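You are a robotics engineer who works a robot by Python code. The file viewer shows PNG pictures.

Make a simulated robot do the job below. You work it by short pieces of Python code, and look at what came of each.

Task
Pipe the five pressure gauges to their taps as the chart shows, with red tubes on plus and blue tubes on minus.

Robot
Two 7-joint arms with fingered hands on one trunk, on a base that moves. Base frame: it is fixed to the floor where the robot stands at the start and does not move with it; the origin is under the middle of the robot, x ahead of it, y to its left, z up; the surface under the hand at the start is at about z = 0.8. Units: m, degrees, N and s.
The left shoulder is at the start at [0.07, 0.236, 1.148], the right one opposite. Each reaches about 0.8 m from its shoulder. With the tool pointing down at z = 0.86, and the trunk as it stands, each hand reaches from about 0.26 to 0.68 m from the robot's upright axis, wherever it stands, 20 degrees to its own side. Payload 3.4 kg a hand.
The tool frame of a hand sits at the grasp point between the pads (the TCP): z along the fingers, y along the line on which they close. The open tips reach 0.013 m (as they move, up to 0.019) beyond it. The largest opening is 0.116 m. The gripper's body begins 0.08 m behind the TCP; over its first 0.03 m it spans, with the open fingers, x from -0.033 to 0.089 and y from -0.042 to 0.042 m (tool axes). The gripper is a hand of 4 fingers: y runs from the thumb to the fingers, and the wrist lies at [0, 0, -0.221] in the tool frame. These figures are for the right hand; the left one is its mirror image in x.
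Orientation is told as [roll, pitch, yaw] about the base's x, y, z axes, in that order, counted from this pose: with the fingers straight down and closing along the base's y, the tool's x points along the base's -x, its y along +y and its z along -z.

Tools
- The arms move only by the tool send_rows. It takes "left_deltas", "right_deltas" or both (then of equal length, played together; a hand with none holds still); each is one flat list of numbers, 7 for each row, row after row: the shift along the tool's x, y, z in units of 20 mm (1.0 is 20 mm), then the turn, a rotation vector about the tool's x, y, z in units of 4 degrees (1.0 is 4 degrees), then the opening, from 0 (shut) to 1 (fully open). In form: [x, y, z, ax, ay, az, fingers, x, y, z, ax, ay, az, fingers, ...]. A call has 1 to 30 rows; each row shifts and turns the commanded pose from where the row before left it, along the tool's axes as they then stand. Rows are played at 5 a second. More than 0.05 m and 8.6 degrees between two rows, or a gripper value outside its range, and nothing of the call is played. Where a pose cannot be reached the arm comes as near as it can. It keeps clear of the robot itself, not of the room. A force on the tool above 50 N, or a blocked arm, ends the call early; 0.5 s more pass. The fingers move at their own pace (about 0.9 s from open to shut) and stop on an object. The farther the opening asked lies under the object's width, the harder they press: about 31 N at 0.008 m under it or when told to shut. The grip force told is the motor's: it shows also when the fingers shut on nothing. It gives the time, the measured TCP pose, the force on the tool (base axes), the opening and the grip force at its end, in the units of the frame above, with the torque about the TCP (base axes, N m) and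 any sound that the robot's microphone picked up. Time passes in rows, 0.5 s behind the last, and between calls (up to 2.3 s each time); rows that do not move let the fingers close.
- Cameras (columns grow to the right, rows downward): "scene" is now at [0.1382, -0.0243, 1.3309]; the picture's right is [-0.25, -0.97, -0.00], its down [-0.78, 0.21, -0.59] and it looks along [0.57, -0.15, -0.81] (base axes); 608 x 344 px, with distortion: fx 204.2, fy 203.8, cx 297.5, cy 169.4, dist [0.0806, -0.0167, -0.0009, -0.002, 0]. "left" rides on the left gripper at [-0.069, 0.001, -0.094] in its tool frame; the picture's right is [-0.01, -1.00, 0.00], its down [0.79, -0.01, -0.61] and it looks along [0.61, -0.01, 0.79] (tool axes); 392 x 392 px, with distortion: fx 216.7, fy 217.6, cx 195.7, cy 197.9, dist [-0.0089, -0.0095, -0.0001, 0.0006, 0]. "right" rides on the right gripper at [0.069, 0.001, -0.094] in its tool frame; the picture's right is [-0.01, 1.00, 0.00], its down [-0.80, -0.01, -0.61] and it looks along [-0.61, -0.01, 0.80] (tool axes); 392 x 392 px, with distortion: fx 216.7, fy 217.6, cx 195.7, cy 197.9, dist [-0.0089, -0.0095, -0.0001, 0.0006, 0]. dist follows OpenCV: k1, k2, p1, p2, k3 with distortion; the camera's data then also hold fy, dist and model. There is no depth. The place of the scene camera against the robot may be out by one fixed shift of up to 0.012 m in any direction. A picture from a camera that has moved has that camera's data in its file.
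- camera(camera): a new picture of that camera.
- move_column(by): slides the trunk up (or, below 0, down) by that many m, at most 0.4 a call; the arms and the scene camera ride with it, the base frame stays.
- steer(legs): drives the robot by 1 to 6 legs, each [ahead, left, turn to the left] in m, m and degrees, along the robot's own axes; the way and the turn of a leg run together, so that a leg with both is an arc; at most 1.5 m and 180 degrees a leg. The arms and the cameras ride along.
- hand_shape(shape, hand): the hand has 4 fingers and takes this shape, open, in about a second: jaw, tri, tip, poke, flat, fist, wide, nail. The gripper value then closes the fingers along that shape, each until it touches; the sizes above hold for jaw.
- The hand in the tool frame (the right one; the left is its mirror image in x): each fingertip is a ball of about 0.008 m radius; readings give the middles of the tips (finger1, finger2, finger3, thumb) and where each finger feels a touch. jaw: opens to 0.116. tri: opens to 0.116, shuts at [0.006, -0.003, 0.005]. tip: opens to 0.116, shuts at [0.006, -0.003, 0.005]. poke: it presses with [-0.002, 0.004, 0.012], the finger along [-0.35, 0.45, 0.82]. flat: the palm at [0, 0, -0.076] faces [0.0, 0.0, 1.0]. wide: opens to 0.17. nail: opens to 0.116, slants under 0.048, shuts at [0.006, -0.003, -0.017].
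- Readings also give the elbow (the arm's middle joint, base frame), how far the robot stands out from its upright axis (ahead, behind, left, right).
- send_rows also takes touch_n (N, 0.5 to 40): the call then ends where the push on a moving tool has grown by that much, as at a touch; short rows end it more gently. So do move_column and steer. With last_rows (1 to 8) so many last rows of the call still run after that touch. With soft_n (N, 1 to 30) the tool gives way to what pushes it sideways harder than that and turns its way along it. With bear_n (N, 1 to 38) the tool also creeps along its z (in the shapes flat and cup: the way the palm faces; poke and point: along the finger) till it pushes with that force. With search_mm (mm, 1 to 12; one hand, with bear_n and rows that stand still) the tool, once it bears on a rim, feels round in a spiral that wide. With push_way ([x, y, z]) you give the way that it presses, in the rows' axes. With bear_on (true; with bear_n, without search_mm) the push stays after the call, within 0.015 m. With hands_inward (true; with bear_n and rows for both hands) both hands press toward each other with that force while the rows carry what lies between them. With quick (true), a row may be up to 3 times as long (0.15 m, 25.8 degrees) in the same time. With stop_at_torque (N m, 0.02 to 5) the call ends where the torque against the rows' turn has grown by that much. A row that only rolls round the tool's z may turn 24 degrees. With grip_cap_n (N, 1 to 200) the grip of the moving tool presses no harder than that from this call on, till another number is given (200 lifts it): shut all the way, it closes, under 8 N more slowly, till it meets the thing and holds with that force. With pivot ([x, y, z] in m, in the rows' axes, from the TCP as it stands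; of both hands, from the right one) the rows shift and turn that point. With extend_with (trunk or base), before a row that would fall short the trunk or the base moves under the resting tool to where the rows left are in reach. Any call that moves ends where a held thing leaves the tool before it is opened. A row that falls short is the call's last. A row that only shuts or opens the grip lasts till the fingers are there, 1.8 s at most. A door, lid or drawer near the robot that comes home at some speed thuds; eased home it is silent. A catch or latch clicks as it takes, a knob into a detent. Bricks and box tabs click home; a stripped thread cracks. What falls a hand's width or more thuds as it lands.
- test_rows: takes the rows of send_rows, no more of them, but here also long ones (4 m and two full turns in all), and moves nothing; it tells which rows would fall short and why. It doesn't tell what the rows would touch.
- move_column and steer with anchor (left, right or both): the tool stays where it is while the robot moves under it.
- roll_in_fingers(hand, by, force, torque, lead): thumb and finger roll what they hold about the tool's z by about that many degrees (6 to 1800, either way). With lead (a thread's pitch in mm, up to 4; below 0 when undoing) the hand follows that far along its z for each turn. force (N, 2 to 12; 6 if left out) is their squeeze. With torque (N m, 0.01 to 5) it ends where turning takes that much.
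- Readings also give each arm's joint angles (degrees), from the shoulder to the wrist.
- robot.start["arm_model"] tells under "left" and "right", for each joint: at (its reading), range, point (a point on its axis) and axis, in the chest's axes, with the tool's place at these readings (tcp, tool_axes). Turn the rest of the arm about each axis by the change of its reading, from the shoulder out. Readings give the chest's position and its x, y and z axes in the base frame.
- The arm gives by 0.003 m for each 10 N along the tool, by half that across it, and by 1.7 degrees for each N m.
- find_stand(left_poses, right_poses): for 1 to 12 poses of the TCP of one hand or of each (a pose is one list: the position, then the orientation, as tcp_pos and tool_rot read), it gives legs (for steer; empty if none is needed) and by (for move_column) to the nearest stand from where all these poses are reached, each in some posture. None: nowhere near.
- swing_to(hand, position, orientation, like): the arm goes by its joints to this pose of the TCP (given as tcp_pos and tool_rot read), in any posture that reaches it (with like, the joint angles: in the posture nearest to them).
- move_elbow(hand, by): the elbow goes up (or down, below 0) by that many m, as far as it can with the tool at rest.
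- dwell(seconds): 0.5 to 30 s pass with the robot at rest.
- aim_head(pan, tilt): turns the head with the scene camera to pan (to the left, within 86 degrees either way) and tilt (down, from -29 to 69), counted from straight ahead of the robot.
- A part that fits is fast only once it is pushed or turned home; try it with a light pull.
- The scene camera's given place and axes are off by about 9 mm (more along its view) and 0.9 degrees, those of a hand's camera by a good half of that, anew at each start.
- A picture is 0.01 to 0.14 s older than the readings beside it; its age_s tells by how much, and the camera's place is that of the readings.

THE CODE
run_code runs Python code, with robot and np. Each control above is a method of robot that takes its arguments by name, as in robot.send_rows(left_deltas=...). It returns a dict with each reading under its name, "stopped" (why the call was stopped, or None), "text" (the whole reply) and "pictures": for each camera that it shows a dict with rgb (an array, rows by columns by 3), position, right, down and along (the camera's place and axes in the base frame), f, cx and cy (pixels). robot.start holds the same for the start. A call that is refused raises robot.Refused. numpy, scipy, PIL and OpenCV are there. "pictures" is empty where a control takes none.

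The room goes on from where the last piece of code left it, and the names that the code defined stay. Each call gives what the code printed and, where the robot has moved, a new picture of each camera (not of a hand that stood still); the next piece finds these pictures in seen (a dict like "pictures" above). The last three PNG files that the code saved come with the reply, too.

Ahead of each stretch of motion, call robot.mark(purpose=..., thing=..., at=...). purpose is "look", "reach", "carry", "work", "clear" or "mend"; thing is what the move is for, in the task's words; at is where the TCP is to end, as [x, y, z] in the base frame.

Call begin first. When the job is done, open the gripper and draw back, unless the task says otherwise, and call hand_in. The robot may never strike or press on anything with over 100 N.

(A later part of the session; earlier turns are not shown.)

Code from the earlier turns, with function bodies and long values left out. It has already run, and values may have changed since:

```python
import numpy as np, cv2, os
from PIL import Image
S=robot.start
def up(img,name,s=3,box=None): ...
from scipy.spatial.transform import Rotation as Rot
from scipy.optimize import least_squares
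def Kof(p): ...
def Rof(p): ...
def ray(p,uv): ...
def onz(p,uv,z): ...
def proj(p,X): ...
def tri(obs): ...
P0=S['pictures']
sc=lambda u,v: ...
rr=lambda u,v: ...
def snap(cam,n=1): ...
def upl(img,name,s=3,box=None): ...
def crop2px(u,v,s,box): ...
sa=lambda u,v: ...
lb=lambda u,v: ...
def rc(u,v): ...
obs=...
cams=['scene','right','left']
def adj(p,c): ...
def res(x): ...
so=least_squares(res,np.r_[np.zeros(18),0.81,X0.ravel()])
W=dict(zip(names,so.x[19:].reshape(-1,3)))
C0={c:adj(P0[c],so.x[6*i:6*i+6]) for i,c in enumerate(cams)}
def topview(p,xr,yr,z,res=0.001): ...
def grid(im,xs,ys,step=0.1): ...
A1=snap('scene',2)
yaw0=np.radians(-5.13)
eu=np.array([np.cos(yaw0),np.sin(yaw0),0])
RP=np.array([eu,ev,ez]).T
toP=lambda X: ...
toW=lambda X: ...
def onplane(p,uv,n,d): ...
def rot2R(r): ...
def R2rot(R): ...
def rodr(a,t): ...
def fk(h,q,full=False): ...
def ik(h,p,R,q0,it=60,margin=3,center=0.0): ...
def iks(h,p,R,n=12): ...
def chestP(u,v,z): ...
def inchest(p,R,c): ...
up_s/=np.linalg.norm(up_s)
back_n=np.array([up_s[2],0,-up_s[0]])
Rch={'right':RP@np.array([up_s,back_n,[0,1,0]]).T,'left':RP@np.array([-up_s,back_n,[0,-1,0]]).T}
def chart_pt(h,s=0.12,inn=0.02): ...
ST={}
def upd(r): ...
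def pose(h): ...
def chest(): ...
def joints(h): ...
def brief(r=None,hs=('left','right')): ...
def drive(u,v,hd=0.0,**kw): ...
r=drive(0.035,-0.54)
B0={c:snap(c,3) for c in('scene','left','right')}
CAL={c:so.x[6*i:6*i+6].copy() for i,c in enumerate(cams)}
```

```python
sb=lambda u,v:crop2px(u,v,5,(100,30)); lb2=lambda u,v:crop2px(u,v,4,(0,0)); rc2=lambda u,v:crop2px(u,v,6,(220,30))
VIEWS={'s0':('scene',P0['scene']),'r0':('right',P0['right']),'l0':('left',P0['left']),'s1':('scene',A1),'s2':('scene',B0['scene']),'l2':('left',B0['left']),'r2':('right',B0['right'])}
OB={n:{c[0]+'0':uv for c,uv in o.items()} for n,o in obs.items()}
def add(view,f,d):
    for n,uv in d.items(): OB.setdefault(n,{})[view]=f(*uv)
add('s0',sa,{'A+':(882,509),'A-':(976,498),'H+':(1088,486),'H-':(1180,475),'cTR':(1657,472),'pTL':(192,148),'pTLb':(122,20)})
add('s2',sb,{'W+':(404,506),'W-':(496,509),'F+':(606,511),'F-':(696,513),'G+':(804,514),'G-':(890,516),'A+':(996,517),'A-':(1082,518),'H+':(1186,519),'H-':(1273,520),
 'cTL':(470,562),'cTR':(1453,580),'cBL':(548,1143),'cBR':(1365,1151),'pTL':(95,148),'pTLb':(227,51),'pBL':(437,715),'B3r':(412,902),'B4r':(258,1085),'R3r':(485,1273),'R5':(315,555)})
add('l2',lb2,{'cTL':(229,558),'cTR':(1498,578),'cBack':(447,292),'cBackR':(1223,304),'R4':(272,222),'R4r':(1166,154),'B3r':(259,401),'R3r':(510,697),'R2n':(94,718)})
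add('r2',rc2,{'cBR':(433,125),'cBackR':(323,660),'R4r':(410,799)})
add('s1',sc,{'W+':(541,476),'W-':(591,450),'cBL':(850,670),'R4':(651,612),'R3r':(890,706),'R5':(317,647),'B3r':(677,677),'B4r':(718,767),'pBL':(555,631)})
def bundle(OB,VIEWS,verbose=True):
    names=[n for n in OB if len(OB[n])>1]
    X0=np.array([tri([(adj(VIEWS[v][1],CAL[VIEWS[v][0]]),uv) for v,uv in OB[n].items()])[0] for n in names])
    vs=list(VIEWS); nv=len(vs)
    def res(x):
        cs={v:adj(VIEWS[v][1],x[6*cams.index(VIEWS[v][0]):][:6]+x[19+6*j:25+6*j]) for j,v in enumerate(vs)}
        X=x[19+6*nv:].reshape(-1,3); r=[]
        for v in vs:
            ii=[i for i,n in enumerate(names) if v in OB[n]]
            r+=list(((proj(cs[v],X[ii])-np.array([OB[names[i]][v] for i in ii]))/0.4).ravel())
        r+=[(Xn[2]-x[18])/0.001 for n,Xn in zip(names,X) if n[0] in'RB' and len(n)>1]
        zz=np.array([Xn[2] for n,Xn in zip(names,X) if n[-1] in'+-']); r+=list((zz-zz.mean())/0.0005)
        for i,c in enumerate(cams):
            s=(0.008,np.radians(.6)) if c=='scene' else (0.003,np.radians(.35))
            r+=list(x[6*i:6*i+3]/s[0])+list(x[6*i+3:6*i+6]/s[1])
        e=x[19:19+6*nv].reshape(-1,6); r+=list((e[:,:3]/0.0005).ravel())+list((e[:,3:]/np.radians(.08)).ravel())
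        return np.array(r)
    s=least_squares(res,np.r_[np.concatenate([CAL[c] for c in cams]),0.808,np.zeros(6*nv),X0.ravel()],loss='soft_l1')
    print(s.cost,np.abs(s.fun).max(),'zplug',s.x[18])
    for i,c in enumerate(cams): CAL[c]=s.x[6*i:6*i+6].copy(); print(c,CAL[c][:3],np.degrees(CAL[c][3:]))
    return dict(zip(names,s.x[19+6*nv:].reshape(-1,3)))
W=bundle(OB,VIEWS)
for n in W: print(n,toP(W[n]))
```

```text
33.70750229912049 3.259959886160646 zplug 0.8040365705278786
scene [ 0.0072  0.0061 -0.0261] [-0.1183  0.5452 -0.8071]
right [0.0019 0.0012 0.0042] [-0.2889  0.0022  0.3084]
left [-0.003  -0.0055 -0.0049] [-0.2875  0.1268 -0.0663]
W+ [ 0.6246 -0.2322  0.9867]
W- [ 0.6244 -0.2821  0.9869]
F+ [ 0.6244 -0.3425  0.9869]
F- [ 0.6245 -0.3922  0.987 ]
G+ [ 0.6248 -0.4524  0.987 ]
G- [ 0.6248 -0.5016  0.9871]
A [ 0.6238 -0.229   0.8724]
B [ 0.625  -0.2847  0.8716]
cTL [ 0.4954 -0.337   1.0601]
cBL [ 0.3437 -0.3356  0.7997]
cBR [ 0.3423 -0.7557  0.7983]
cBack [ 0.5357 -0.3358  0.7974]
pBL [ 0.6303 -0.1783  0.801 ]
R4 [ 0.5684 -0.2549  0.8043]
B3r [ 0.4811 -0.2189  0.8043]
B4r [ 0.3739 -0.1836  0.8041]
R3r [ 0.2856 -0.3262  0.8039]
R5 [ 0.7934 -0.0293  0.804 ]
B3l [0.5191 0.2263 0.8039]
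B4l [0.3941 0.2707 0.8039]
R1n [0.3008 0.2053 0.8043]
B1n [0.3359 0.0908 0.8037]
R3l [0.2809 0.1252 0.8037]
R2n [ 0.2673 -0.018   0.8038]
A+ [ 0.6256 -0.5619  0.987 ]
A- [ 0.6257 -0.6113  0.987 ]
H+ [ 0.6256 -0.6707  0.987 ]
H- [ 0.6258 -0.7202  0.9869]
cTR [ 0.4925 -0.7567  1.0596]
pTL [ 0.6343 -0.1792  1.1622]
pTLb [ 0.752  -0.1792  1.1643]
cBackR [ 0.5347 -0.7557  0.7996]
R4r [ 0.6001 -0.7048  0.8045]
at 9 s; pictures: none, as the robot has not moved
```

```python
from scipy.spatial.transform import Slerp
from scipy.ndimage import gaussian_filter1d
def ang(Ra,Rb): return np.degrees(np.linalg.norm(Rot.from_matrix(Rb@Ra.T).as_rotvec()))
def dense(start,wps,v,w,blend=1.0):
    # start,(wps): (p,R,g); returns finely sampled, corner-rounded path and its length in rows
    ks=[start]+list(wps); c=[0]
    for a,b in zip(ks[:-1],ks[1:]): c.append(c[-1]+max(np.linalg.norm(b[0]-a[0])/v,ang(a[1],b[1])/w,1e-3))
    c=np.array(c); N=max(int(c[-1]*20),20); s=np.linspace(0,c[-1],N+1)
    Pp=np.array([np.interp(s,c,[k[0][i] for k in ks]) for i in range(3)]).T
    g=np.interp(s,c,[k[2] for k in ks]); Rs=Slerp(c,Rot.from_matrix([k[1] for k in ks]))(s)
    if len(ks)>2 and blend>0:
        sg=blend*0.5*N/c[-1]; m=min(int(4*sg)+1,N)
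        ext=np.r_[2*Pp[0]-Pp[m:0:-1],Pp,2*Pp[-1]-Pp[-2:-m-2:-1]]; Pp=gaussian_filter1d(ext,sg,axis=0,mode='nearest')[m:-m]
        Pp[0]=ks[0][0];Pp[-1]=ks[-1][0]
    return Pp,Rs,g,c[-1]
def sample(D,n,ease=True):
    Pp,Rs,g,L=D; N=len(g)-1
    wv=np.ones(n)
    if ease and n>=4: wv[0]=wv[-1]=0.45; 
    if ease and n>=7: wv[0]=wv[-1]=0.35; wv[1]=wv[-2]=0.75
    t=np.cumsum(wv)/wv.sum()*N; t[-1]=N; sl=Slerp(np.arange(N+1),Rs)(t).as_matrix()
    return [(np.array([np.interp(tt,np.arange(N+1),Pp[:,i]) for i in range(3)]),sl[j],float(np.interp(tt,np.arange(N+1),g))) for j,tt in enumerate(t)]
def torows(start,poses):
    p,R=start[0],start[1]; out=[]
    for q,Rq,g in poses:
        out.append(list(R.T@(q-p)/0.02)+list(np.degrees(Rot.from_matrix(R.T@Rq).as_rotvec())/4)+[float(np.clip(g,0,1))]); p,R=q,Rq
    return np.array(out)
GR={'left':1.0,'right':1.0}
def plan(wp,v=0.04,w=7.5,n=None,blend=1.0,ease=True,starts=None):
    st={h:(starts[h] if starts and h in starts else (*pose(h),GR[h])) for h in wp}
    D={h:dense(st[h],wp[h],v,w,blend) for h in wp}
    L=max(d[3] for d in D.values())
    if n is None: n=int(np.ceil(L+(1.8 if L>5 else 1.1 if L>2 else 0) if ease else L))
    n=max(n,1); ps={h:sample(D[h],n,ease) for h in wp}
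    return {h:torows(st[h],ps[h]) for h in wp},ps
def play(rows,**kw):
    n=len(next(iter(rows.values()))); k=int(np.ceil(n/30)); m=int(np.ceil(n/k))
    for i in range(0,n,m):
        r=upd(robot.send_rows(**{h+'_deltas':[float(x) for x in rows[h][i:i+m].ravel()] for h in rows},**kw))
        for h in rows: GR[h]=float(rows[h][i:i+m][-1,6])
        if r['stopped']: break
    return r
def test(rows):
    return robot.test_rows(**{h+'_deltas':[float(x) for x in rows[h][:30].ravel()] for h in rows})
def go(wp,v=0.04,w=7.5,n=None,blend=1.0,hold=0,ease=True,**kw):
    rows,ps=plan(wp,v,w,n,blend,ease)
    if hold: rows={h:np.r_[rows[h],np.tile(np.r_[np.zeros(6),rows[h][-1,6]],(hold,1))] for h in rows}
    return play(rows,**kw)
def fkw(h,q,ch=None):
    c,Rc=ch or chest(); p,R,ax,pt=fk(h,q,True); return c+Rc@p,Rc@R,pt@Rc.T+c
def ikw(h,p,R,q0,ch=None,**kw):
    c,Rc=ch or chest(); return ik(h,Rc.T@(p-c),Rc.T@R,q0,**kw)
up_s=np.array([0.5,0,0.866]); up_s/=np.linalg.norm(up_s); back_n=np.array([up_s[2],0,-up_s[0]])
Rch={'right':RP@np.array([up_s,back_n,[0,1,0]]).T,'left':RP@np.array([-up_s,back_n,[0,-1,0]]).T}
def chart_pt(h,s=0.125,inn=0.02):
    g=np.array([0.343,0,0.799])+s*up_s+0.0015*back_n; g[1]=(-0.336-inn) if h=='left' else (-0.756+inn); return g
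sgn={'left':1,'right':-1}
QS={}
for h in('left','right'):
    tgt=toW(chart_pt(h)+[0,sgn[h]*0.10,0.10])
    q,e,a=ikw(h,tgt,Rch[h],[-7,45,-2,85,135,-96,15],center=0.3); QS[h]=(tgt,q); print(h,q.round(0),e,a)
    for t in np.linspace(0,1,9):
        p,R,pt=fkw(h,joints(h)*(1-t)+q*t); print('   ',toP(p).round(3),'wrist',toP(pt[5]).round(2),'elb',toP(pt[3]).round(2))
```

```text
left [  -3.   42.   21.   95.  135. -102.   45.] 2.5455603274597205e-07 4.509905011895215e-05
    [ 0.531 -0.52   1.236] wrist [ 0.53 -0.52  1.46] elb [ 0.32 -0.36  1.31]
    [ 0.518 -0.661  1.225] wrist [ 0.58 -0.5   1.37] elb [ 0.35 -0.33  1.25]
    [ 0.56  -0.681  1.324] wrist [ 0.61 -0.47  1.28] elb [ 0.37 -0.3   1.19]
    [ 0.691 -0.57   1.351] wrist [ 0.62 -0.42  1.21] elb [ 0.37 -0.27  1.11]
    [ 0.799 -0.43   1.233] wrist [ 0.62 -0.34  1.13] elb [ 0.35 -0.24  1.05]
    [ 0.799 -0.344  1.066] wrist [ 0.59 -0.26  1.07] elb [ 0.3  -0.21  0.99]
    [ 0.708 -0.313  0.966] wrist [ 0.54 -0.17  1.02] elb [ 0.25 -0.17  0.96]
    [ 0.569 -0.292  0.96 ] wrist [ 0.48 -0.09  1.  ] elb [ 0.18 -0.14  0.94]
    [ 0.407 -0.256  1.007] wrist [ 0.41 -0.03  1.01] elb [ 0.12 -0.12  0.95]
right [  -2.   42.   20.   94.  135. -102.   45.] 2.6412330601451167e-07 4.677591057489651e-05
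    [ 0.372 -0.957  1.244] wrist [ 0.37 -0.96  1.47] elb [ 0.09 -0.96  1.36]
    [ 0.464 -0.869  1.258] wrist [ 0.39 -1.    1.42] elb [ 0.1  -1.    1.32]
    [ 0.529 -0.855  1.343] wrist [ 0.4  -1.03  1.37] elb [ 0.11 -1.03  1.27]
    [ 0.582 -0.945  1.394] wrist [ 0.41 -1.06  1.31] elb [ 0.12 -1.05  1.22]
    [ 0.625 -1.064  1.328] wrist [ 0.42 -1.08  1.25] elb [ 0.13 -1.05  1.16]
    [ 0.639 -1.103  1.171] wrist [ 0.42 -1.08  1.19] elb [ 0.13 -1.05  1.1 ]
    [ 0.607 -1.027  1.025] wrist [ 0.42 -1.08  1.13] elb [ 0.13 -1.04  1.05]
    [ 0.523 -0.905  0.976] wrist [ 0.41 -1.08  1.07] elb [ 0.13 -1.01  1.  ]
    [ 0.407 -0.836  1.007] wrist [ 0.41 -1.06  1.01] elb [ 0.12 -0.97  0.95]
at 9 s; pictures: none, as the robot has not moved
```

```python
h='right'; tgt=toW([0.385,-0.86,1.13]); q,e,a=ikw(h,tgt,Rch[h],[10,55,20,95,135,-96,45],center=0.3); print(q.round(0),e,a); QS[h]=(tgt,q)
for t in np.linspace(0,1,9):
    p,R,pt=fkw(h,joints(h)*(1-t)+q*t); print('   ',toP(p).round(3),'wrist',toP(pt[5]).round(2),'elb',toP(pt[3]).round(2))
def follow(h,ps,q0=None,ch=None,every=3,center=0.0):
    q=joints(h) if q0 is None else np.array(q0,float); out=[]
    for i,(p,R,g) in enumerate(ps):
        q,e,a=ikw(h,p,R,q,ch,center=center); out.append((q,e,a))
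        if every and(i%every==0 or i==len(ps)-1):
            pt=fkw(h,q,ch)[2]; print('   ',i,toP(p).round(3),q.round(0),'e %.3f %.1f'%(e,a),'wr',toP(pt[5]).round(2),'el',toP(pt[3]).round(2))
    return out
def mid(Ra,Rb,t): return Slerp([0,1],Rot.from_matrix([Ra,Rb]))(t).as_matrix()
p,R=pose('left')
wpl=[(toW([0.42,-0.27,1.13]),mid(R,Rch['left'],0.65),0.6),(toW(chart_pt('left')+[0,0.075,0]),Rch['left'],0.4)]
rows,ps=plan({'left':wpl}); o=follow('left',ps['left']); print(test(rows)['text'])
```

```text
[   6.   45.   32.  101.  142. -104.   67.] 2.1918919414613318e-07 3.5614754917307575e-05
    [ 0.372 -0.957  1.244] wrist [ 0.37 -0.96  1.47] elb [ 0.09 -0.96  1.36]
    [ 0.458 -0.857  1.271] wrist [ 0.38 -0.99  1.43] elb [ 0.1  -1.    1.32]
    [ 0.509 -0.832  1.378] wrist [ 0.39 -1.01  1.4 ] elb [ 0.11 -1.03  1.27]
    [ 0.546 -0.916  1.456] wrist [ 0.39 -1.04  1.36] elb [ 0.12 -1.05  1.22]
    [ 0.585 -1.032  1.421] wrist [ 0.39 -1.06  1.31] elb [ 0.12 -1.05  1.17]
    [ 0.614 -1.074  1.297] wrist [ 0.39 -1.07  1.27] elb [ 0.13 -1.05  1.12]
    [ 0.597 -1.009  1.176] wrist [ 0.39 -1.08  1.23] elb [ 0.14 -1.04  1.06]
    [ 0.515 -0.907  1.128] wrist [ 0.39 -1.08  1.18] elb [ 0.14 -1.02  1.01]
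    [ 0.385 -0.86   1.13 ] wrist [ 0.39 -1.08  1.13] elb [ 0.14 -0.99  0.97]
    0 [ 0.529 -0.514  1.231] [129.   2. -99.  44. -56. 111. -45.] e 0.000 0.0 wr [ 0.53 -0.51  1.45] el [ 0.32 -0.33  1.32]
    3 [ 0.496 -0.44   1.2  ] [128.  40. -93.  90. -56.  91. -45.] e 0.000 0.0 wr [ 0.46 -0.37  1.41] el [ 0.28 -0.16  1.29]
    6 [ 0.46  -0.359  1.167] [121.  72. -89. 111. -52.  78. -65.] e 0.000 0.0 wr [ 0.41 -0.23  1.34] el [ 0.2  -0.06  1.21]
    9 [ 0.424 -0.281  1.131] [ 113.   97.  -93.  114.  -36.   75. -102.] e 0.000 0.0 wr [ 0.38 -0.1   1.25] el [ 0.1  -0.03  1.15]
    12 [ 0.414 -0.275  1.026] [ 104.  100. -113.  110.  -19.   70. -146.] e 0.000 0.0 wr [ 0.39 -0.06  1.09] el [ 0.09 -0.04  1.13]
    15 [ 0.408 -0.28   0.92 ] [  -5.   69.  -16.   90.  -21.   83. -169.] e 0.000 0.0 wr [ 0.4  -0.06  0.93] el [ 0.12 -0.06  1.04]
    16 [ 0.407 -0.281  0.907] [  -3.   63.  -15.   86.  -26.   87. -169.] e 0.000 0.0 wr [ 0.41 -0.06  0.91] el [ 0.12 -0.07  1.02]
left hand would fall short: row 15, 16, 17 (row 15: joint 7 at its end (1 is at the shoulder); short by 0.015 m and 2.0 degrees; another posture of the arm reaches the last pose; with extend_with the robot looks for a place from which the rows are in reach)
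left fingertips at the last pose, as now bent (base frame): [[0.445, -0.324, 0.89], [0.426, -0.322, 0.857], [0.312, -0.312, 0.923], [0.331, -0.314, 0.956]]
at 9 s; pictures: scene
```

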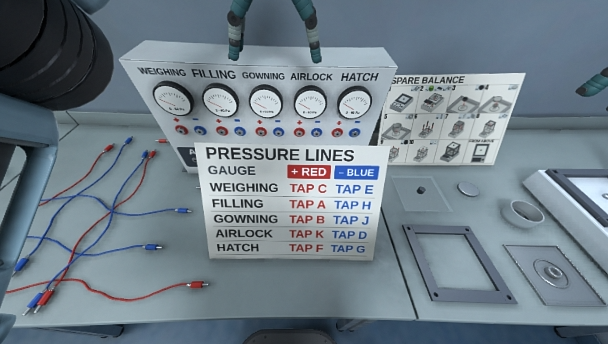

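```python
p,R=pose('left')
wpl=[(toW([0.40,-0.22,1.21]),mid(R,Rch['left'],0.5),0.45)]
rows,ps=plan({'left':wpl}); o=follow('left',ps['left'],every=0); qM=o[-1][0]; print(qM.round(0),test(rows)['text'])
h='left'; tgt=toW([0.385,-0.23,1.13]); q,e,a=ikw(h,tgt,Rch[h],[10,55,20,95,135,-96,45],center=0.3); print(q.round(0),e,a); QS[h]=(tgt,q)
for t in np.linspace(0,1,9):
    p,R,pt=fkw(h,qM*(1-t)+q*t); print('   ',toP(p).round(3),'wrist',toP(pt[5]).round(2),'elb',toP(pt[3]).round(2))
```

```text
[128.  91. -87. 102. -42.  98. -83.] every row is in reach
left fingertips at the last pose, as now bent (base frame): [[0.429, -0.218, 1.18], [0.398, -0.207, 1.162], [0.326, -0.292, 1.232], [0.357, -0.303, 1.251]]
[   6.   45.   33.  101.  142. -104.   67.] 2.1811749464530526e-07 3.511509884096035e-05
    [ 0.4  -0.22  1.21] wrist [ 0.35 -0.07  1.36] elb [ 0.12 -0.04  1.17]
    [ 0.418 -0.311  1.326] wrist [ 0.37 -0.1   1.37] elb [ 0.15 -0.04  1.18]
    [ 0.438 -0.329  1.444] wrist [ 0.4  -0.13  1.37] elb [ 0.17 -0.05  1.17]
    [ 0.498 -0.279  1.506] wrist [ 0.42 -0.14  1.35] elb [ 0.2  -0.05  1.16]
    [ 0.586 -0.217  1.469] wrist [ 0.43 -0.14  1.33] elb [ 0.22 -0.06  1.13]
    [ 0.643 -0.2    1.353] wrist [ 0.44 -0.13  1.29] elb [ 0.22 -0.07  1.09]
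    [ 0.62  -0.228  1.23 ] wrist [ 0.44 -0.1   1.25] elb [ 0.21 -0.08  1.04]
    [ 0.522 -0.253  1.159] wrist [ 0.43 -0.06  1.19] elb [ 0.19 -0.09  1.  ]
    [ 0.385 -0.23   1.13 ] wrist [ 0.38 -0.01  1.13] elb [ 0.14 -0.1   0.97]
at 9 s; pictures: scene
```

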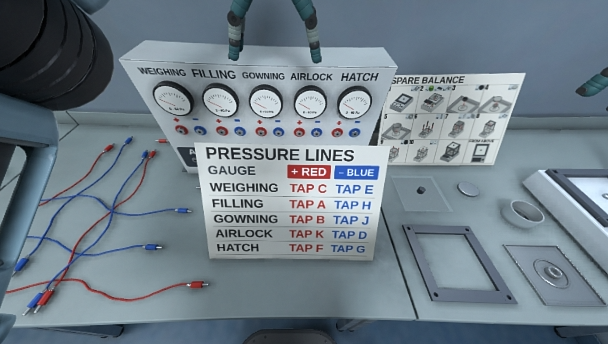

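```python
def Rchart(h,phi=20):
    f=np.radians(phi); inw=np.array([0,-sgn[h],0.]); z=np.cos(f)*inw+np.sin(f)*up_s; camdir=-np.cos(f)*up_s+np.sin(f)*inw
    x=camdir*(1 if h=='right' else -1); return RP@np.array([x,np.cross(z,x),z]).T
Rch={h:Rchart(h) for h in sgn}
CG={h:chart_pt(h,0.18,0.018) for h in sgn}
wp={}
for h in sgn:
    p,R=pose(h)
    wp[h]=[(toW([0.43,CG[h][1]+sgn[h]*0.11,1.16]),mid(R,Rch[h],0.45),0.6),(toW(CG[h]+[0,sgn[h]*0.065,0]),Rch[h],0.4)]
rows,ps=plan(wp)
for h in sgn:
    print(h); o=follow(h,ps[h]); q=o[-1][0]
    for dp,uc,zc in(([0,0,0],0.034,1.148),([0,0,0.385],0.034,1.43),([0.253,0,0.385],0.06,1.43),([0.253,0,0.365],0.06,1.40),([0.253,sgn[h]*0.06,0.365],0.06,1.40)):
        q,e,a=ikw(h,toW(CG[h]+dp),Rch[h],q,(toW([uc,-0.547,zc]),RP)); print('  >',dp,q.round(0),round(e,4),round(a,1))
print(test(rows)['text'])
```

```text
left
    0 [ 0.53  -0.513  1.232] [ 133.   -3. -113.   36.  -43.  112.  -49.] e 0.000 0.0 wr [ 0.54 -0.51  1.45] el [ 0.31 -0.35  1.32]
    3 [ 0.5   -0.432  1.21 ] [ 132.   20. -112.   58.  -35.  110.  -36.] e 0.000 0.0 wr [ 0.55 -0.39  1.42] el [ 0.31 -0.24  1.32]
    6 [ 0.467 -0.345  1.187] [ 130.   41. -115.   69.  -26.  111.  -29.] e 0.000 0.0 wr [ 0.56 -0.25  1.37] el [ 0.28 -0.15  1.28]
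    9 [ 0.435 -0.259  1.163] [ 142.   52. -144.   74.  -10.  112.  -32.] e 0.005 0.9 wr [ 0.54 -0.12  1.29] el [ 0.23 -0.1   1.28]
    12 [ 0.431 -0.254  1.115] [ 133.   61. -144.   76.   -3.  109.  -24.] e 0.000 0.0 wr [ 0.53 -0.07  1.19] el [ 0.23 -0.08  1.23]
    15 [ 0.432 -0.265  1.062] [ 121.   68. -144.   81.    6.  101.  -20.] e 0.000 0.0 wr [ 0.5  -0.06  1.08] el [ 0.21 -0.06  1.19]
    18 [ 0.433 -0.277  1.009] [ 107.   72. -144.   85.   17.   93.  -21.] e 0.000 0.0 wr [ 0.45 -0.06  0.98] el [ 0.21 -0.05  1.16]
    21 [ 0.434 -0.288  0.96 ] [  93.   71. -144.   88.   32.   89.  -25.] e 0.000 0.0 wr [ 0.4  -0.08  0.9 ] el [ 0.21 -0.06  1.13]
    22 [ 0.434 -0.289  0.954] [  92.   71. -144.   88.   34.   89.  -25.] e 0.000 0.0 wr [ 0.4  -0.08  0.89] el [ 0.21 -0.06  1.13]
  > [0, 0, 0] [  91.   67. -142.   97.   37.   79.  -31.] 0.0002 0.0
  > [0, 0, 0.385] [ 113.   83. -144.  112.   28.   67.  -12.] 0.0 0.0
  > [0.253, 0, 0.385] [  86.   30. -133.   34.   56.   92.    5.] 0.0001 0.0
  > [0.253, 0, 0.365] [  88.   31. -133.   36.   56.   91.    5.] 0.0 0.0
  > [0.253, 0.06, 0.365] [  76.   24. -134.    5.   63.  105.   19.] 0.0074 0.3
right
    0 [ 0.376 -0.954  1.239] [ 12. 138.   6.  89. -40. 105.  94.] e 0.000 0.0 wr [ 0.37 -0.96  1.46] el [ 0.09 -0.96  1.35]
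    3 [ 0.392 -0.922  1.215] [ 18. 129.   5.  96. -36.  96.  96.] e 0.000 0.0 wr [ 0.36 -0.97  1.43] el [ 0.08 -0.99  1.32]
    6 [ 0.41  -0.888  1.19 ] [ 27. 117.  -2. 104. -36.  86.  96.] e 0.000 0.0 wr [ 0.35 -0.99  1.38] el [ 0.07 -1.03  1.27]
    9 [ 0.427 -0.854  1.163] [ 45. 108. -22. 112. -34.  74.  90.] e 0.000 0.0 wr [ 0.35 -1.    1.31] el [ 0.07 -1.05  1.22]
    12 [ 0.431 -0.838  1.115] [ 56. 110. -51. 117. -20.  61.  64.] e 0.000 0.0 wr [ 0.35 -1.02  1.22] el [ 0.05 -1.05  1.2 ]
    15 [ 0.432 -0.827  1.062] [ 60. 106. -73. 115.  -4.  58.  33.] e 0.000 0.0 wr [ 0.36 -1.03  1.11] el [ 0.06 -1.05  1.18]
    18 [ 0.433 -0.815  1.009] [ 59.  95. -87. 106.  11.  66.   5.] e 0.000 0.0 wr [ 0.37 -1.03  1.  ] el [ 0.11 -1.06  1.15]
    21 [ 0.434 -0.804  0.96 ] [ 53.  79. -94.  90.  20.  81. -13.] e 0.000 0.0 wr [ 0.39 -1.01  0.9 ] el [ 0.16 -1.04  1.1 ]
    22 [ 0.434 -0.803  0.954] [ 52.  77. -94.  88.  20.  84. -15.] e 0.000 0.0 wr [ 0.4  -1.01  0.89] el [ 0.17 -1.04  1.09]
  > [0, 0, 0] [ 52.  74. -94.  97.  22.  73. -19.] 0.0001 0.0
  > [0, 0, 0.385] [ 61.  86. -89. 112.  22.  65.  -8.] 0.0 0.0
  > [0.253, 0, 0.385] [ 72.  34. -86.  33.  16.  86.  14.] 0.0 0.0
  > [0.253, 0, 0.365] [ 73.  36. -86.  36.  16.  85.  14.] 0.0001 0.0
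  > [0.253, -0.06, 0.365] [ 74.  25. -86.   5.  16. 104.  20.] 0.0084 0.2
every row is in reach
left fingertips at the last pose, as now bent (base frame): [[0.339, -0.329, 0.973], [0.358, -0.318, 1.004], [0.472, -0.328, 0.938], [0.453, -0.339, 0.907]]
right fingertips at the last pose, as now bent (base frame): [[0.296, -0.82, 0.974], [0.312, -0.834, 1.005], [0.426, -0.845, 0.939], [0.41, -0.83, 0.908]]
at 9 s; pictures: scene
```

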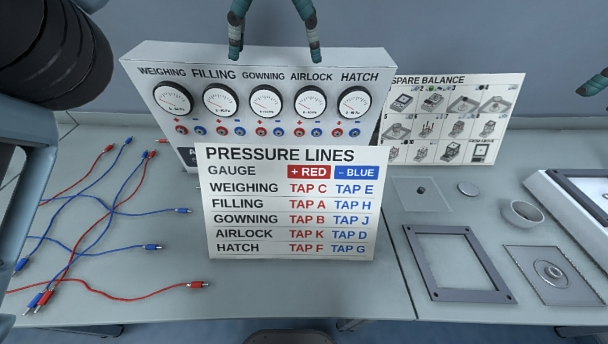

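```python
robot.mark(purpose='reach',thing="the chart's side edges",at=toW(CG['right']).tolist())
r=play(rows); brief(r)
B1={c:snap(c,2) for c in('left','right')}
ims=[]
for h in sgn:
    q=adj(B1[h],CAL[h]); im=cv2.resize(q['rgb'],None,fx=2,fy=2,interpolation=cv2.INTER_CUBIC)
    for s in np.linspace(0,0.3,13):
        uv=proj(q,toW(chart_pt(h,s,0)))[0]; cv2.circle(im,(int(uv[0]*2+.5),int(uv[1]*2+.5)),2,(255,0,255),-1)
    ims.append(im)
Image.fromarray(np.hstack(ims)).save('a.png')
```

```text
t 15.6 stopped: None {"left joints allow a turn about the tool's z of": [150.0, -190.0], "right joints allow a turn about the tool's z of": [190.0, -160.0]}
  left P [ 0.4339 -0.2874  0.9531] rotP [ 120.4   54.5 -144.2] F [ 0.4  0.8 -0.5] w 0.0454 gf 0.1 q [  76.   76. -123.   89.   27.   86.  -20.]
  right P [ 0.4323 -0.8015  0.9545] rotP [120.2 -54.5 -36.1] F [ 0.6  0.3 -1.2] w 0.0464 gf 0.0 q [ 50.  77. -92.  89.  20.  83. -15.]
  chest [ 0.0326 -0.5438  1.1487] hdg -0.14
Traceback (most recent call last):
  File "code18", line 9, in <module>
    uv=proj(q,toW(chart_pt(h,s,0)))[0]; cv2.circle(im,(int(uv[0]*2+.5),int(uv[1]*2+.5)),2,(255,0,255),-1)
                                        ~~~~~~~~~~^^^^^^^^^^^^^^^^^^^^^^^^^^^^^^^^^^^^^^^^^^^^^^^^^^^^^^^
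cv2.error: OpenCV(4.12.0) :-1: error: (-5:Bad argument) in function 'circle'
> Overload resolution failed:
>  - Can't parse 'center'. Sequence item with index 1 has a wrong type
>  - Can't parse 'center'. Sequence item with index 1 has a wrong type
at 16 s; pictures: scene, right, left
```

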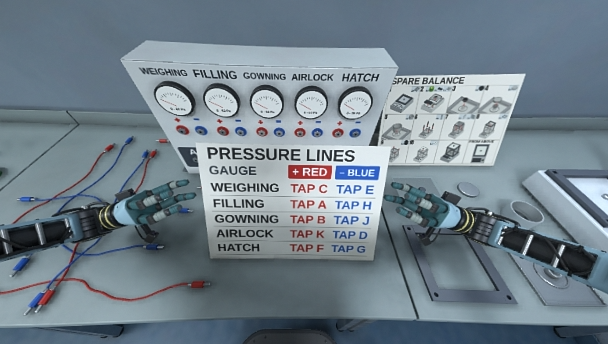

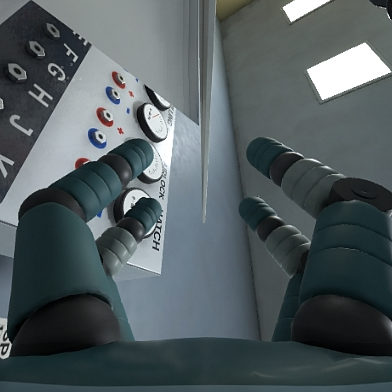

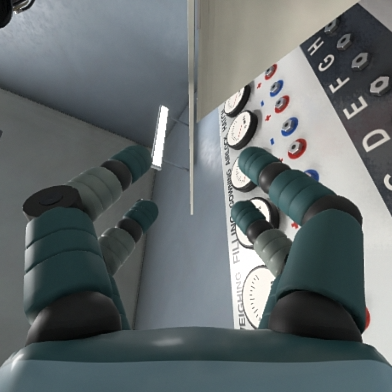

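```python
off={'left':0.002,'right':0.004}
CGW={h:toW(CG[h])+Rch[h][:,1]*off[h] for h in sgn}
r=go({h:[(CGW[h],Rch[h],0.3)] for h in sgn},v=0.02); brief(r)
r=play({h:np.array([[0,0,0,0,0,0,0.0]]*2) for h in sgn},grip_cap_n=25); brief(r); print(r['text'])
```

```text
t 17.2 stopped: None {"left joints allow a turn about the tool's z of": [150.0, -200.0], "right joints allow a turn about the tool's z of": [200.0, -160.0]}
  left P [ 0.4306 -0.3535  0.9569] rotP [ 120.8   54.3 -144. ] F [ 0.7 -0.3  0.8] w 0.0334 gf 0.2 q [  74.   74. -120.   99.   29.   75.  -25.]
  right P [ 0.4309 -0.7387  0.9569] rotP [120.3 -54.4 -35.5] F [-0.   0.1  0.2] w 0.0338 gf 0.0 q [ 49.  75. -90.  98.  20.  72. -18.]
  chest [ 0.0326 -0.5438  1.1487] hdg -0.14
t 19.3 stopped: None {'left_mean force': [0.0, -0.38, 0.12], 'left_touch': [[-0.0197, 0.0007, 0.0034], [0.0191, 0.0008, 0.0048], [0.0189, -0.0015, 0.004], [-0.019, -0.0021, 0.0024]], 'right_mean force': [0.2, 0.34, 0.05], 'right_touch': [[0.0185, 0.003, 0.0045], [-0.0192, 0.0033, 0.0038], [-0.0181, 0.0, 0.0029], [0.0191, -0.0002, 0.0044]], "left joints allow a turn about the tool's z of": [150.0, -200.0], "right joints allow a turn about the tool's z of": [200.0, -160.0]}
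  left P [ 0.4315 -0.3544  0.9578] rotP [ 120.8   54.3 -144. ] F [ 1.9 -2.2 -0.1] w 0.0 gf 25.6 q [  74.   73. -120.   99.   29.   75.  -25.]
  right P [ 0.4316 -0.737   0.9578] rotP [121.  -54.3 -36.1] F [-0.7  2.6  0.2] w 0.0 gf 25.1 q [ 49.  75. -90.  98.  21.  73. -19.]
  chest [ 0.0328 -0.5437  1.1487] hdg -0.14
time_s: 19.3
left_tcp_pos: [0.3981, -0.3916, 0.9578]
left_tool_rot: [120.8, 54.3, -149.1]
left_contact_force: [1.7, -2.4, -0.1]
left_mean force: [0.0, -0.38, 0.12]
left_wrist_torque: [-0.02, -0.01, -0.03]
left_grip_width: 0.0
left_finger_force: 25.6
left_shape: jaw
left_fingertips: [[-0.0192, 0.0059, 0.0036], [0.0188, 0.0058, 0.0052], [0.0192, -0.0079, 0.0045], [-0.0191, -0.007, 0.0021]]
left_touch: [[-0.0197, 0.0007, 0.0034], [0.0191, 0.0008, 0.0048], [0.0189, -0.0015, 0.004], [-0.019, -0.0021, 0.0024]]
left_joint angles: [74.0, 73.4, -120.1, 98.7, 28.6, 74.7, -25.2]
left_elbow: [0.1882, -0.0714, 1.1075]
right_tcp_pos: [0.364, -0.7726, 0.9578]
right_tool_rot: [121.0, -54.3, -41.2]
right_contact_force: [-0.5, 2.7, 0.2]
right_mean force: [0.2, 0.34, 0.05]
right_wrist_torque: [-0.07, -0.09, 0.0]
right_grip_width: 0.0
right_finger_force: 25.1
right_shape: jaw
right_fingertips: [[0.0193, 0.0078, 0.0036], [-0.0191, 0.0077, 0.0047], [-0.0186, -0.0039, 0.0029], [0.0193, -0.004, 0.0046]]
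right_touch: [[0.0185, 0.003, 0.0045], [-0.0192, 0.0033, 0.0038], [-0.0181, 0.0, 0.0029], [0.0191, -0.0002, 0.0044]]
right_joint angles: [49.1, 74.8, -90.5, 97.8, 20.6, 72.6, -18.7]
right_elbow: [0.0824, -1.0478, 1.0816]
left joints allow a turn about the tool's z of: [150.0, -200.0]
right joints allow a turn about the tool's z of: [200.0, -160.0]
trunk travel left (down, up): [-0.655, 0.285]
robot x, y, heading: [-0.0174, -0.5474, -5.1]
stands out: [0.45, 0.263, 0.557, 0.553]
chest position: [-0.016, -0.5445, 1.1487]
chest axes: [[0.9958, -0.0918, -0.002], [0.0918, 0.9958, 0.0], [0.002, -0.0002, 1.0]]
head pan, tilt: [0.0, 47.9]
at 19 s; pictures: scene, right, left
```

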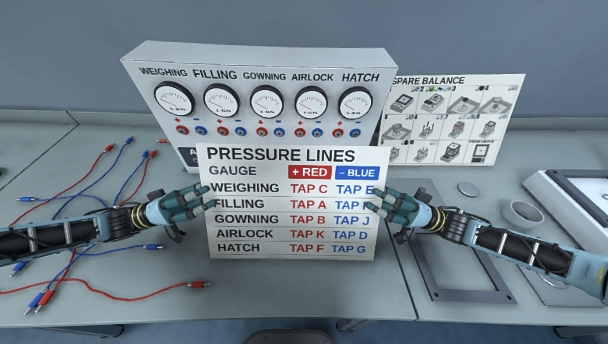

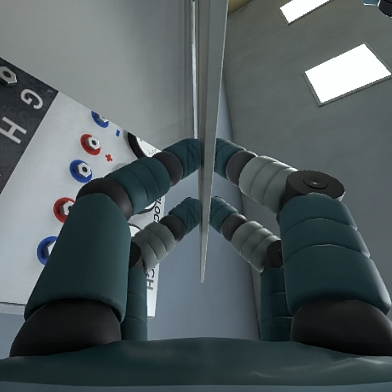

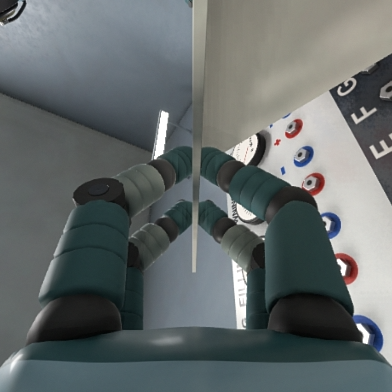

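```python
robot.mark(purpose='carry',thing='the chart, out of the way of the taps',at=(CGW['right']+[0,0,0.02]).tolist())
PG={h:pose(h) for h in sgn}
r=go({h:[(PG[h][0]+[0,0,0.02],PG[h][1],0.0)] for h in sgn},n=5,ease=False,hold=2,touch_n=12); brief(r)
```

```text
t 20.9 stopped: None {'left_mean force': [-0.24, -2.37, -1.19], 'left_touch': [[-0.0187, 0.0016, 0.0048], [0.0193, 0.0013, 0.004], [0.0192, -0.0023, 0.0041], [-0.0186, -0.0021, 0.0026]], 'right_mean force': [0.58, 2.46, -1.31], 'right_touch': [[0.0192, 0.0032, 0.0039], [-0.0191, 0.0029, 0.0043], [-0.0186, 0.0, 0.0028], [0.0204, 0.0001, 0.0041]], "left joints allow a turn about the tool's z of": [150.0, -200.0], "right joints allow a turn about the tool's z of": [190.0, -160.0]}
  left P [ 0.4306 -0.3537  0.9762] rotP [ 120.6   54.3 -144.2] F [-0.2 -2.3 -1.8] w 0.0 gf 25.2 q [  76.   76. -119.  102.   28.   73.  -22.]
  right P [ 0.4313 -0.7377  0.9766] rotP [120.9 -54.4 -36. ] F [ 0.1  2.  -0.8] w 0.0 gf 24.9 q [ 50.  77. -89. 101.  21.  71. -17.]
  chest [ 0.033  -0.5437  1.1487] hdg -0.14
at 21 s; pictures: scene, right, left
```

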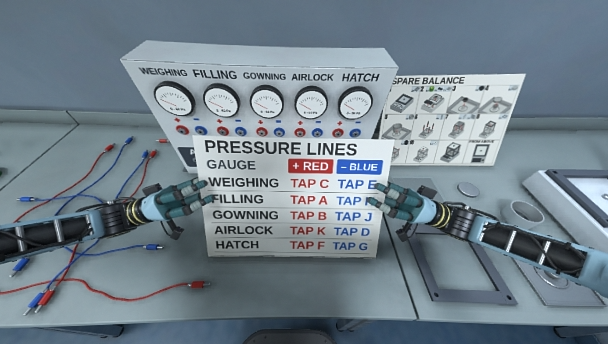

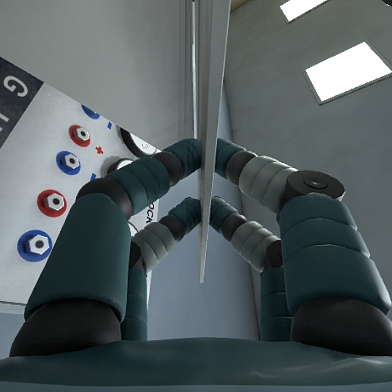

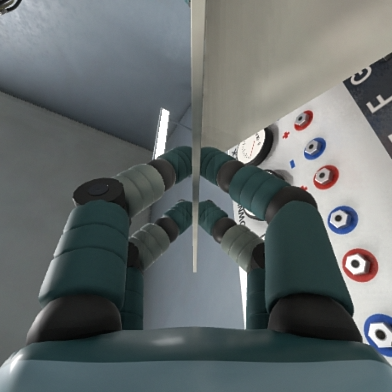

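```python
robot.mark(purpose='carry',thing="the chart, onto the panel's top",at=(PG['right'][0]+0.253*eu+[0,0,0.364]).tolist())
r=robot.move_column(by=0.265); brief(r)
r=upd(robot.steer(legs=[[0.035,0,0]])); brief(r)
wp={h:[(pose(h)[0]*[1,1,0]+[0,0,PG[h][0][2]+0.39]+0.01*eu,PG[h][1],0.0),(PG[h][0]+0.253*eu+[0,0,0.385],PG[h][1],0.0)] for h in sgn}
rows,ps=plan(wp,v=0.025); t=test(rows); print(t['text'])
if 'every row' in t['text']: r=play(rows); brief(r)
r=robot.aim_head(pan=0,tilt=30); upd(r)
```

```text
t 24.9 stopped: None {'left_touch': [[-0.0194, 0.0014, 0.0038], [0.019, 0.0013, 0.0037], [0.0191, -0.0023, 0.0046], [-0.019, -0.0024, 0.0036]], 'right_touch': [[0.0189, 0.003, 0.0039], [-0.0196, 0.0033, 0.0039], [-0.0194, 0.0004, 0.0042], [0.0189, 0.0004, 0.0032]]}
  left P [ 0.4306 -0.3546  1.2408] rotP [ 120.6   54.3 -144.2] F [-1.  -2.6 -1.7] w 0.0 gf 25.1 q [  76.   76. -119.  102.   28.   73.  -22.]
  right P [ 0.4319 -0.7374  1.2416] rotP [120.9 -54.5 -36.1] F [-0.2  2.4 -1.8] w 0.0 gf 25.2 q [ 51.  77. -90. 101.  21.  71. -17.]
  chest [ 0.0344 -0.5446  1.4144] hdg -0.14
t 26.6 stopped: None {'left_touch': [[-0.0196, 0.0005, 0.004], [0.0187, 0.0005, 0.0039], [0.0189, -0.002, 0.0036], [-0.0188, -0.0023, 0.0045]], 'right_touch': [[0.0193, 0.0023, 0.0036], [-0.0186, 0.0027, 0.0034], [-0.0184, -0.0001, 0.0036], [0.019, -0.0005, 0.0046]]}
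  left P [ 0.4632 -0.3543  1.2423] rotP [ 120.7   54.4 -144.1] F [-0.5 -2.7 -0.3] w 0.0 gf 24.7 q [  76.   76. -119.  102.   28.   73.  -22.]
  right P [ 0.4633 -0.7371  1.2413] rotP [121.  -54.5 -36.3] F [-0.2  2.7 -0.9] w 0.0 gf 24.9 q [ 51.  78. -90. 101.  21.  71. -17.]
  chest [ 0.0663 -0.5451  1.4136] hdg -0.14
every row is in reach
left fingertips at the last pose, as now bent (base frame): [[0.638, -0.423, 1.331], [0.657, -0.412, 1.362], [0.668, -0.413, 1.355], [0.649, -0.424, 1.324]]
right fingertips at the last pose, as now bent (base frame): [[0.604, -0.783, 1.332], [0.621, -0.798, 1.363], [0.632, -0.799, 1.357], [0.615, -0.784, 1.326]]
t 30.3 stopped: None {'left_touch': [[-0.0191, 0.0007, 0.004], [0.0189, 0.0011, 0.0046], [0.019, -0.002, 0.0038], [-0.0187, -0.0016, 0.0036]], 'right_touch': [[0.0185, 0.0034, 0.004], [-0.0189, 0.0028, 0.0035], [-0.0195, -0.0002, 0.0037], [0.0188, -0.0001, 0.0043]], "left joints allow a turn about the tool's z of": [190.0, -170.0], "right joints allow a turn about the tool's z of": [160.0, -200.0]}
  left P [ 0.6868 -0.3536  1.3434] rotP [ 120.6   54.3 -144.1] F [-0.3  0.8 -1. ] w 0.0 gf 24.7 q [  82.   42. -106.   48.   32.   82.    8.]
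  right P [ 0.6874 -0.737   1.3432] rotP [121.  -54.3 -36.2] F [ 0.7 -1.8 -1.1] w 0.0 gf 25.5 q [ 72.  41. -82.  46.  14.  80.  15.]
  chest [ 0.0706 -0.5447  1.4164] hdg -0.14
at 31 s; pictures: scene, right, left
```

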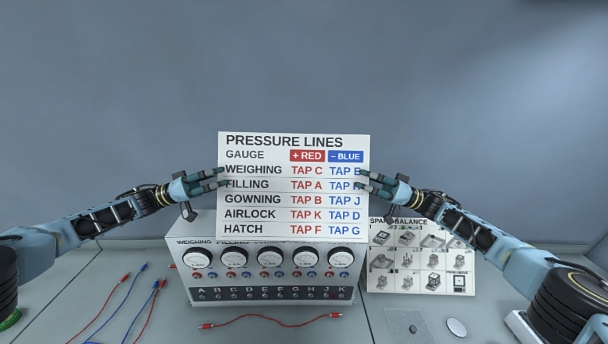

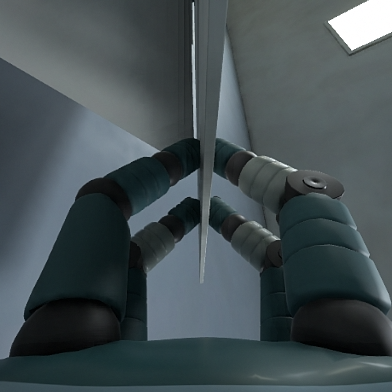

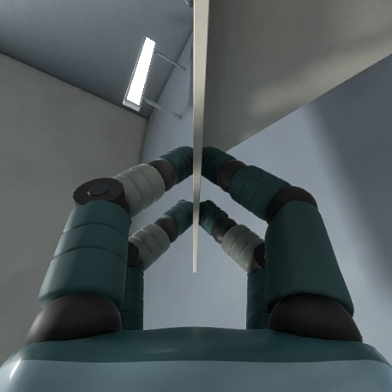

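```python
cur={h:pose(h) for h in sgn}
r=go({h:[(cur[h][0]+[0,0,-0.03],cur[h][1],0.0)] for h in sgn},n=12,ease=False,touch_n=3); brief(r)
r=robot.dwell(seconds=0.6); brief(r)
```

```text
t 33.6 stopped: stopped in row 8 (left hand): the force on the tool changed by as much as was asked; the commanded pose now lies on the row's line, as far along as the tool got {'left_touch': [[-0.0193, 0.0008, 0.0035], [0.0183, 0.0006, 0.0033], [0.0191, -0.0025, 0.0036], [-0.0191, -0.0025, 0.0041]], 'right_touch': [[0.0187, 0.0028, 0.0036], [-0.018, 0.003, 0.0038], [-0.0192, -0.0005, 0.0039], [0.0194, 0.0009, 0.0036]], "left joints allow a turn about the tool's z of": [190.0, -170.0], "right joints allow a turn about the tool's z of": [160.0, -200.0], 'stopped in row 8 (left hand)': "the force on the tool changed by as much as was asked; the commanded pose now lies on the row's line, as far along as the tool got"}
  left P [ 0.6894 -0.355   1.3271] rotP [ 120.6   54.3 -144.2] F [-0.5  0.2  0.7] w 0.0 gf 24.7 q [  80.   39. -106.   43.   32.   84.    8.]
  right P [ 0.6889 -0.7363  1.3272] rotP [121.1 -54.3 -36.3] F [-0.5 -2.5  1. ] w 0.0 gf 25.1 q [ 70.  39. -82.  42.  13.  82.  14.]
  chest [ 0.0698 -0.5448  1.4157] hdg -0.14
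t 34.2 stopped: None {'left_mean force': [-0.37, 0.91, 0.37], 'left_touch': [[-0.0189, 0.0006, 0.004], [0.019, 0.0002, 0.0038], [0.018, -0.0022, 0.0035], [-0.0195, -0.002, 0.0033]], 'right_mean force': [0.07, -1.46, 0.54], 'right_touch': [[0.0192, 0.0034, 0.0035], [-0.0197, 0.0021, 0.0042], [-0.0183, 0.0007, 0.0048], [0.0195, 0.001, 0.0036]]}
  left P [ 0.6895 -0.3548  1.3271] rotP [ 120.6   54.3 -144.2] F [-0.7 -0.1  1.2] w 0.0 gf 24.6 q [  80.   39. -106.   43.   32.   84.    8.]
  right P [ 0.689  -0.7361  1.3272] rotP [121.1 -54.3 -36.3] F [-0.1 -2.3  0.2] w 0.0 gf 25.5 q [ 70.  39. -82.  42.  13.  82.  14.]
  chest [ 0.07   -0.5448  1.4158] hdg -0.14
at 34 s; pictures: scene, right, left
```

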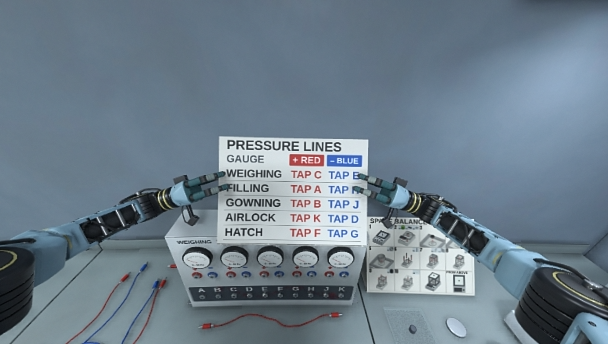

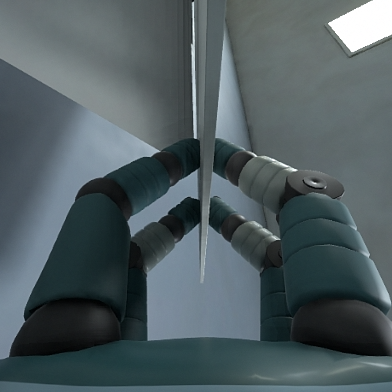

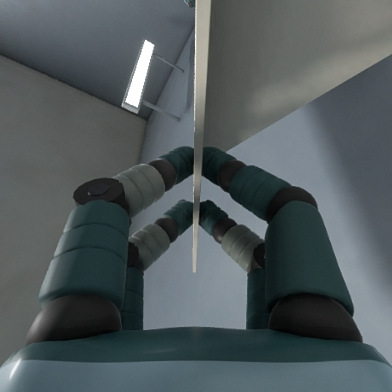

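```python
PT={h:pose(h) for h in sgn}
robot.mark(purpose='clear',thing='the chart',at=(PT['right'][0]-0.07*PT['right'][1][:,2]).tolist())
r=play({h:np.array([[0,0,0,0,0,0,0.25]]*2) for h in sgn}); brief(r)
```

```text
t 36.6 stopped: None {'left_mean force': [-0.07, 0.19, -0.05], 'right_mean force': [0.09, -0.25, 0.01], "left joints allow a turn about the tool's z of": [190.0, -170.0], "right joints allow a turn about the tool's z of": [160.0, -200.0]}
  left P [ 0.6872 -0.3538  1.3291] rotP [ 120.7   54.4 -143.9] F [ 0.5 -0.5 -0.3] w 0.0294 gf 0.1 q [  80.   40. -106.   44.   32.   84.    7.]
  right P [ 0.6868 -0.7361  1.3289] rotP [120.9 -54.2 -36.2] F [ 0.6  0.8 -0.1] w 0.0289 gf 0.2 q [ 70.  40. -82.  44.  13.  82.  14.]
  chest [ 0.0703 -0.5446  1.4158] hdg -0.14
at 37 s; pictures: scene, right, left
```

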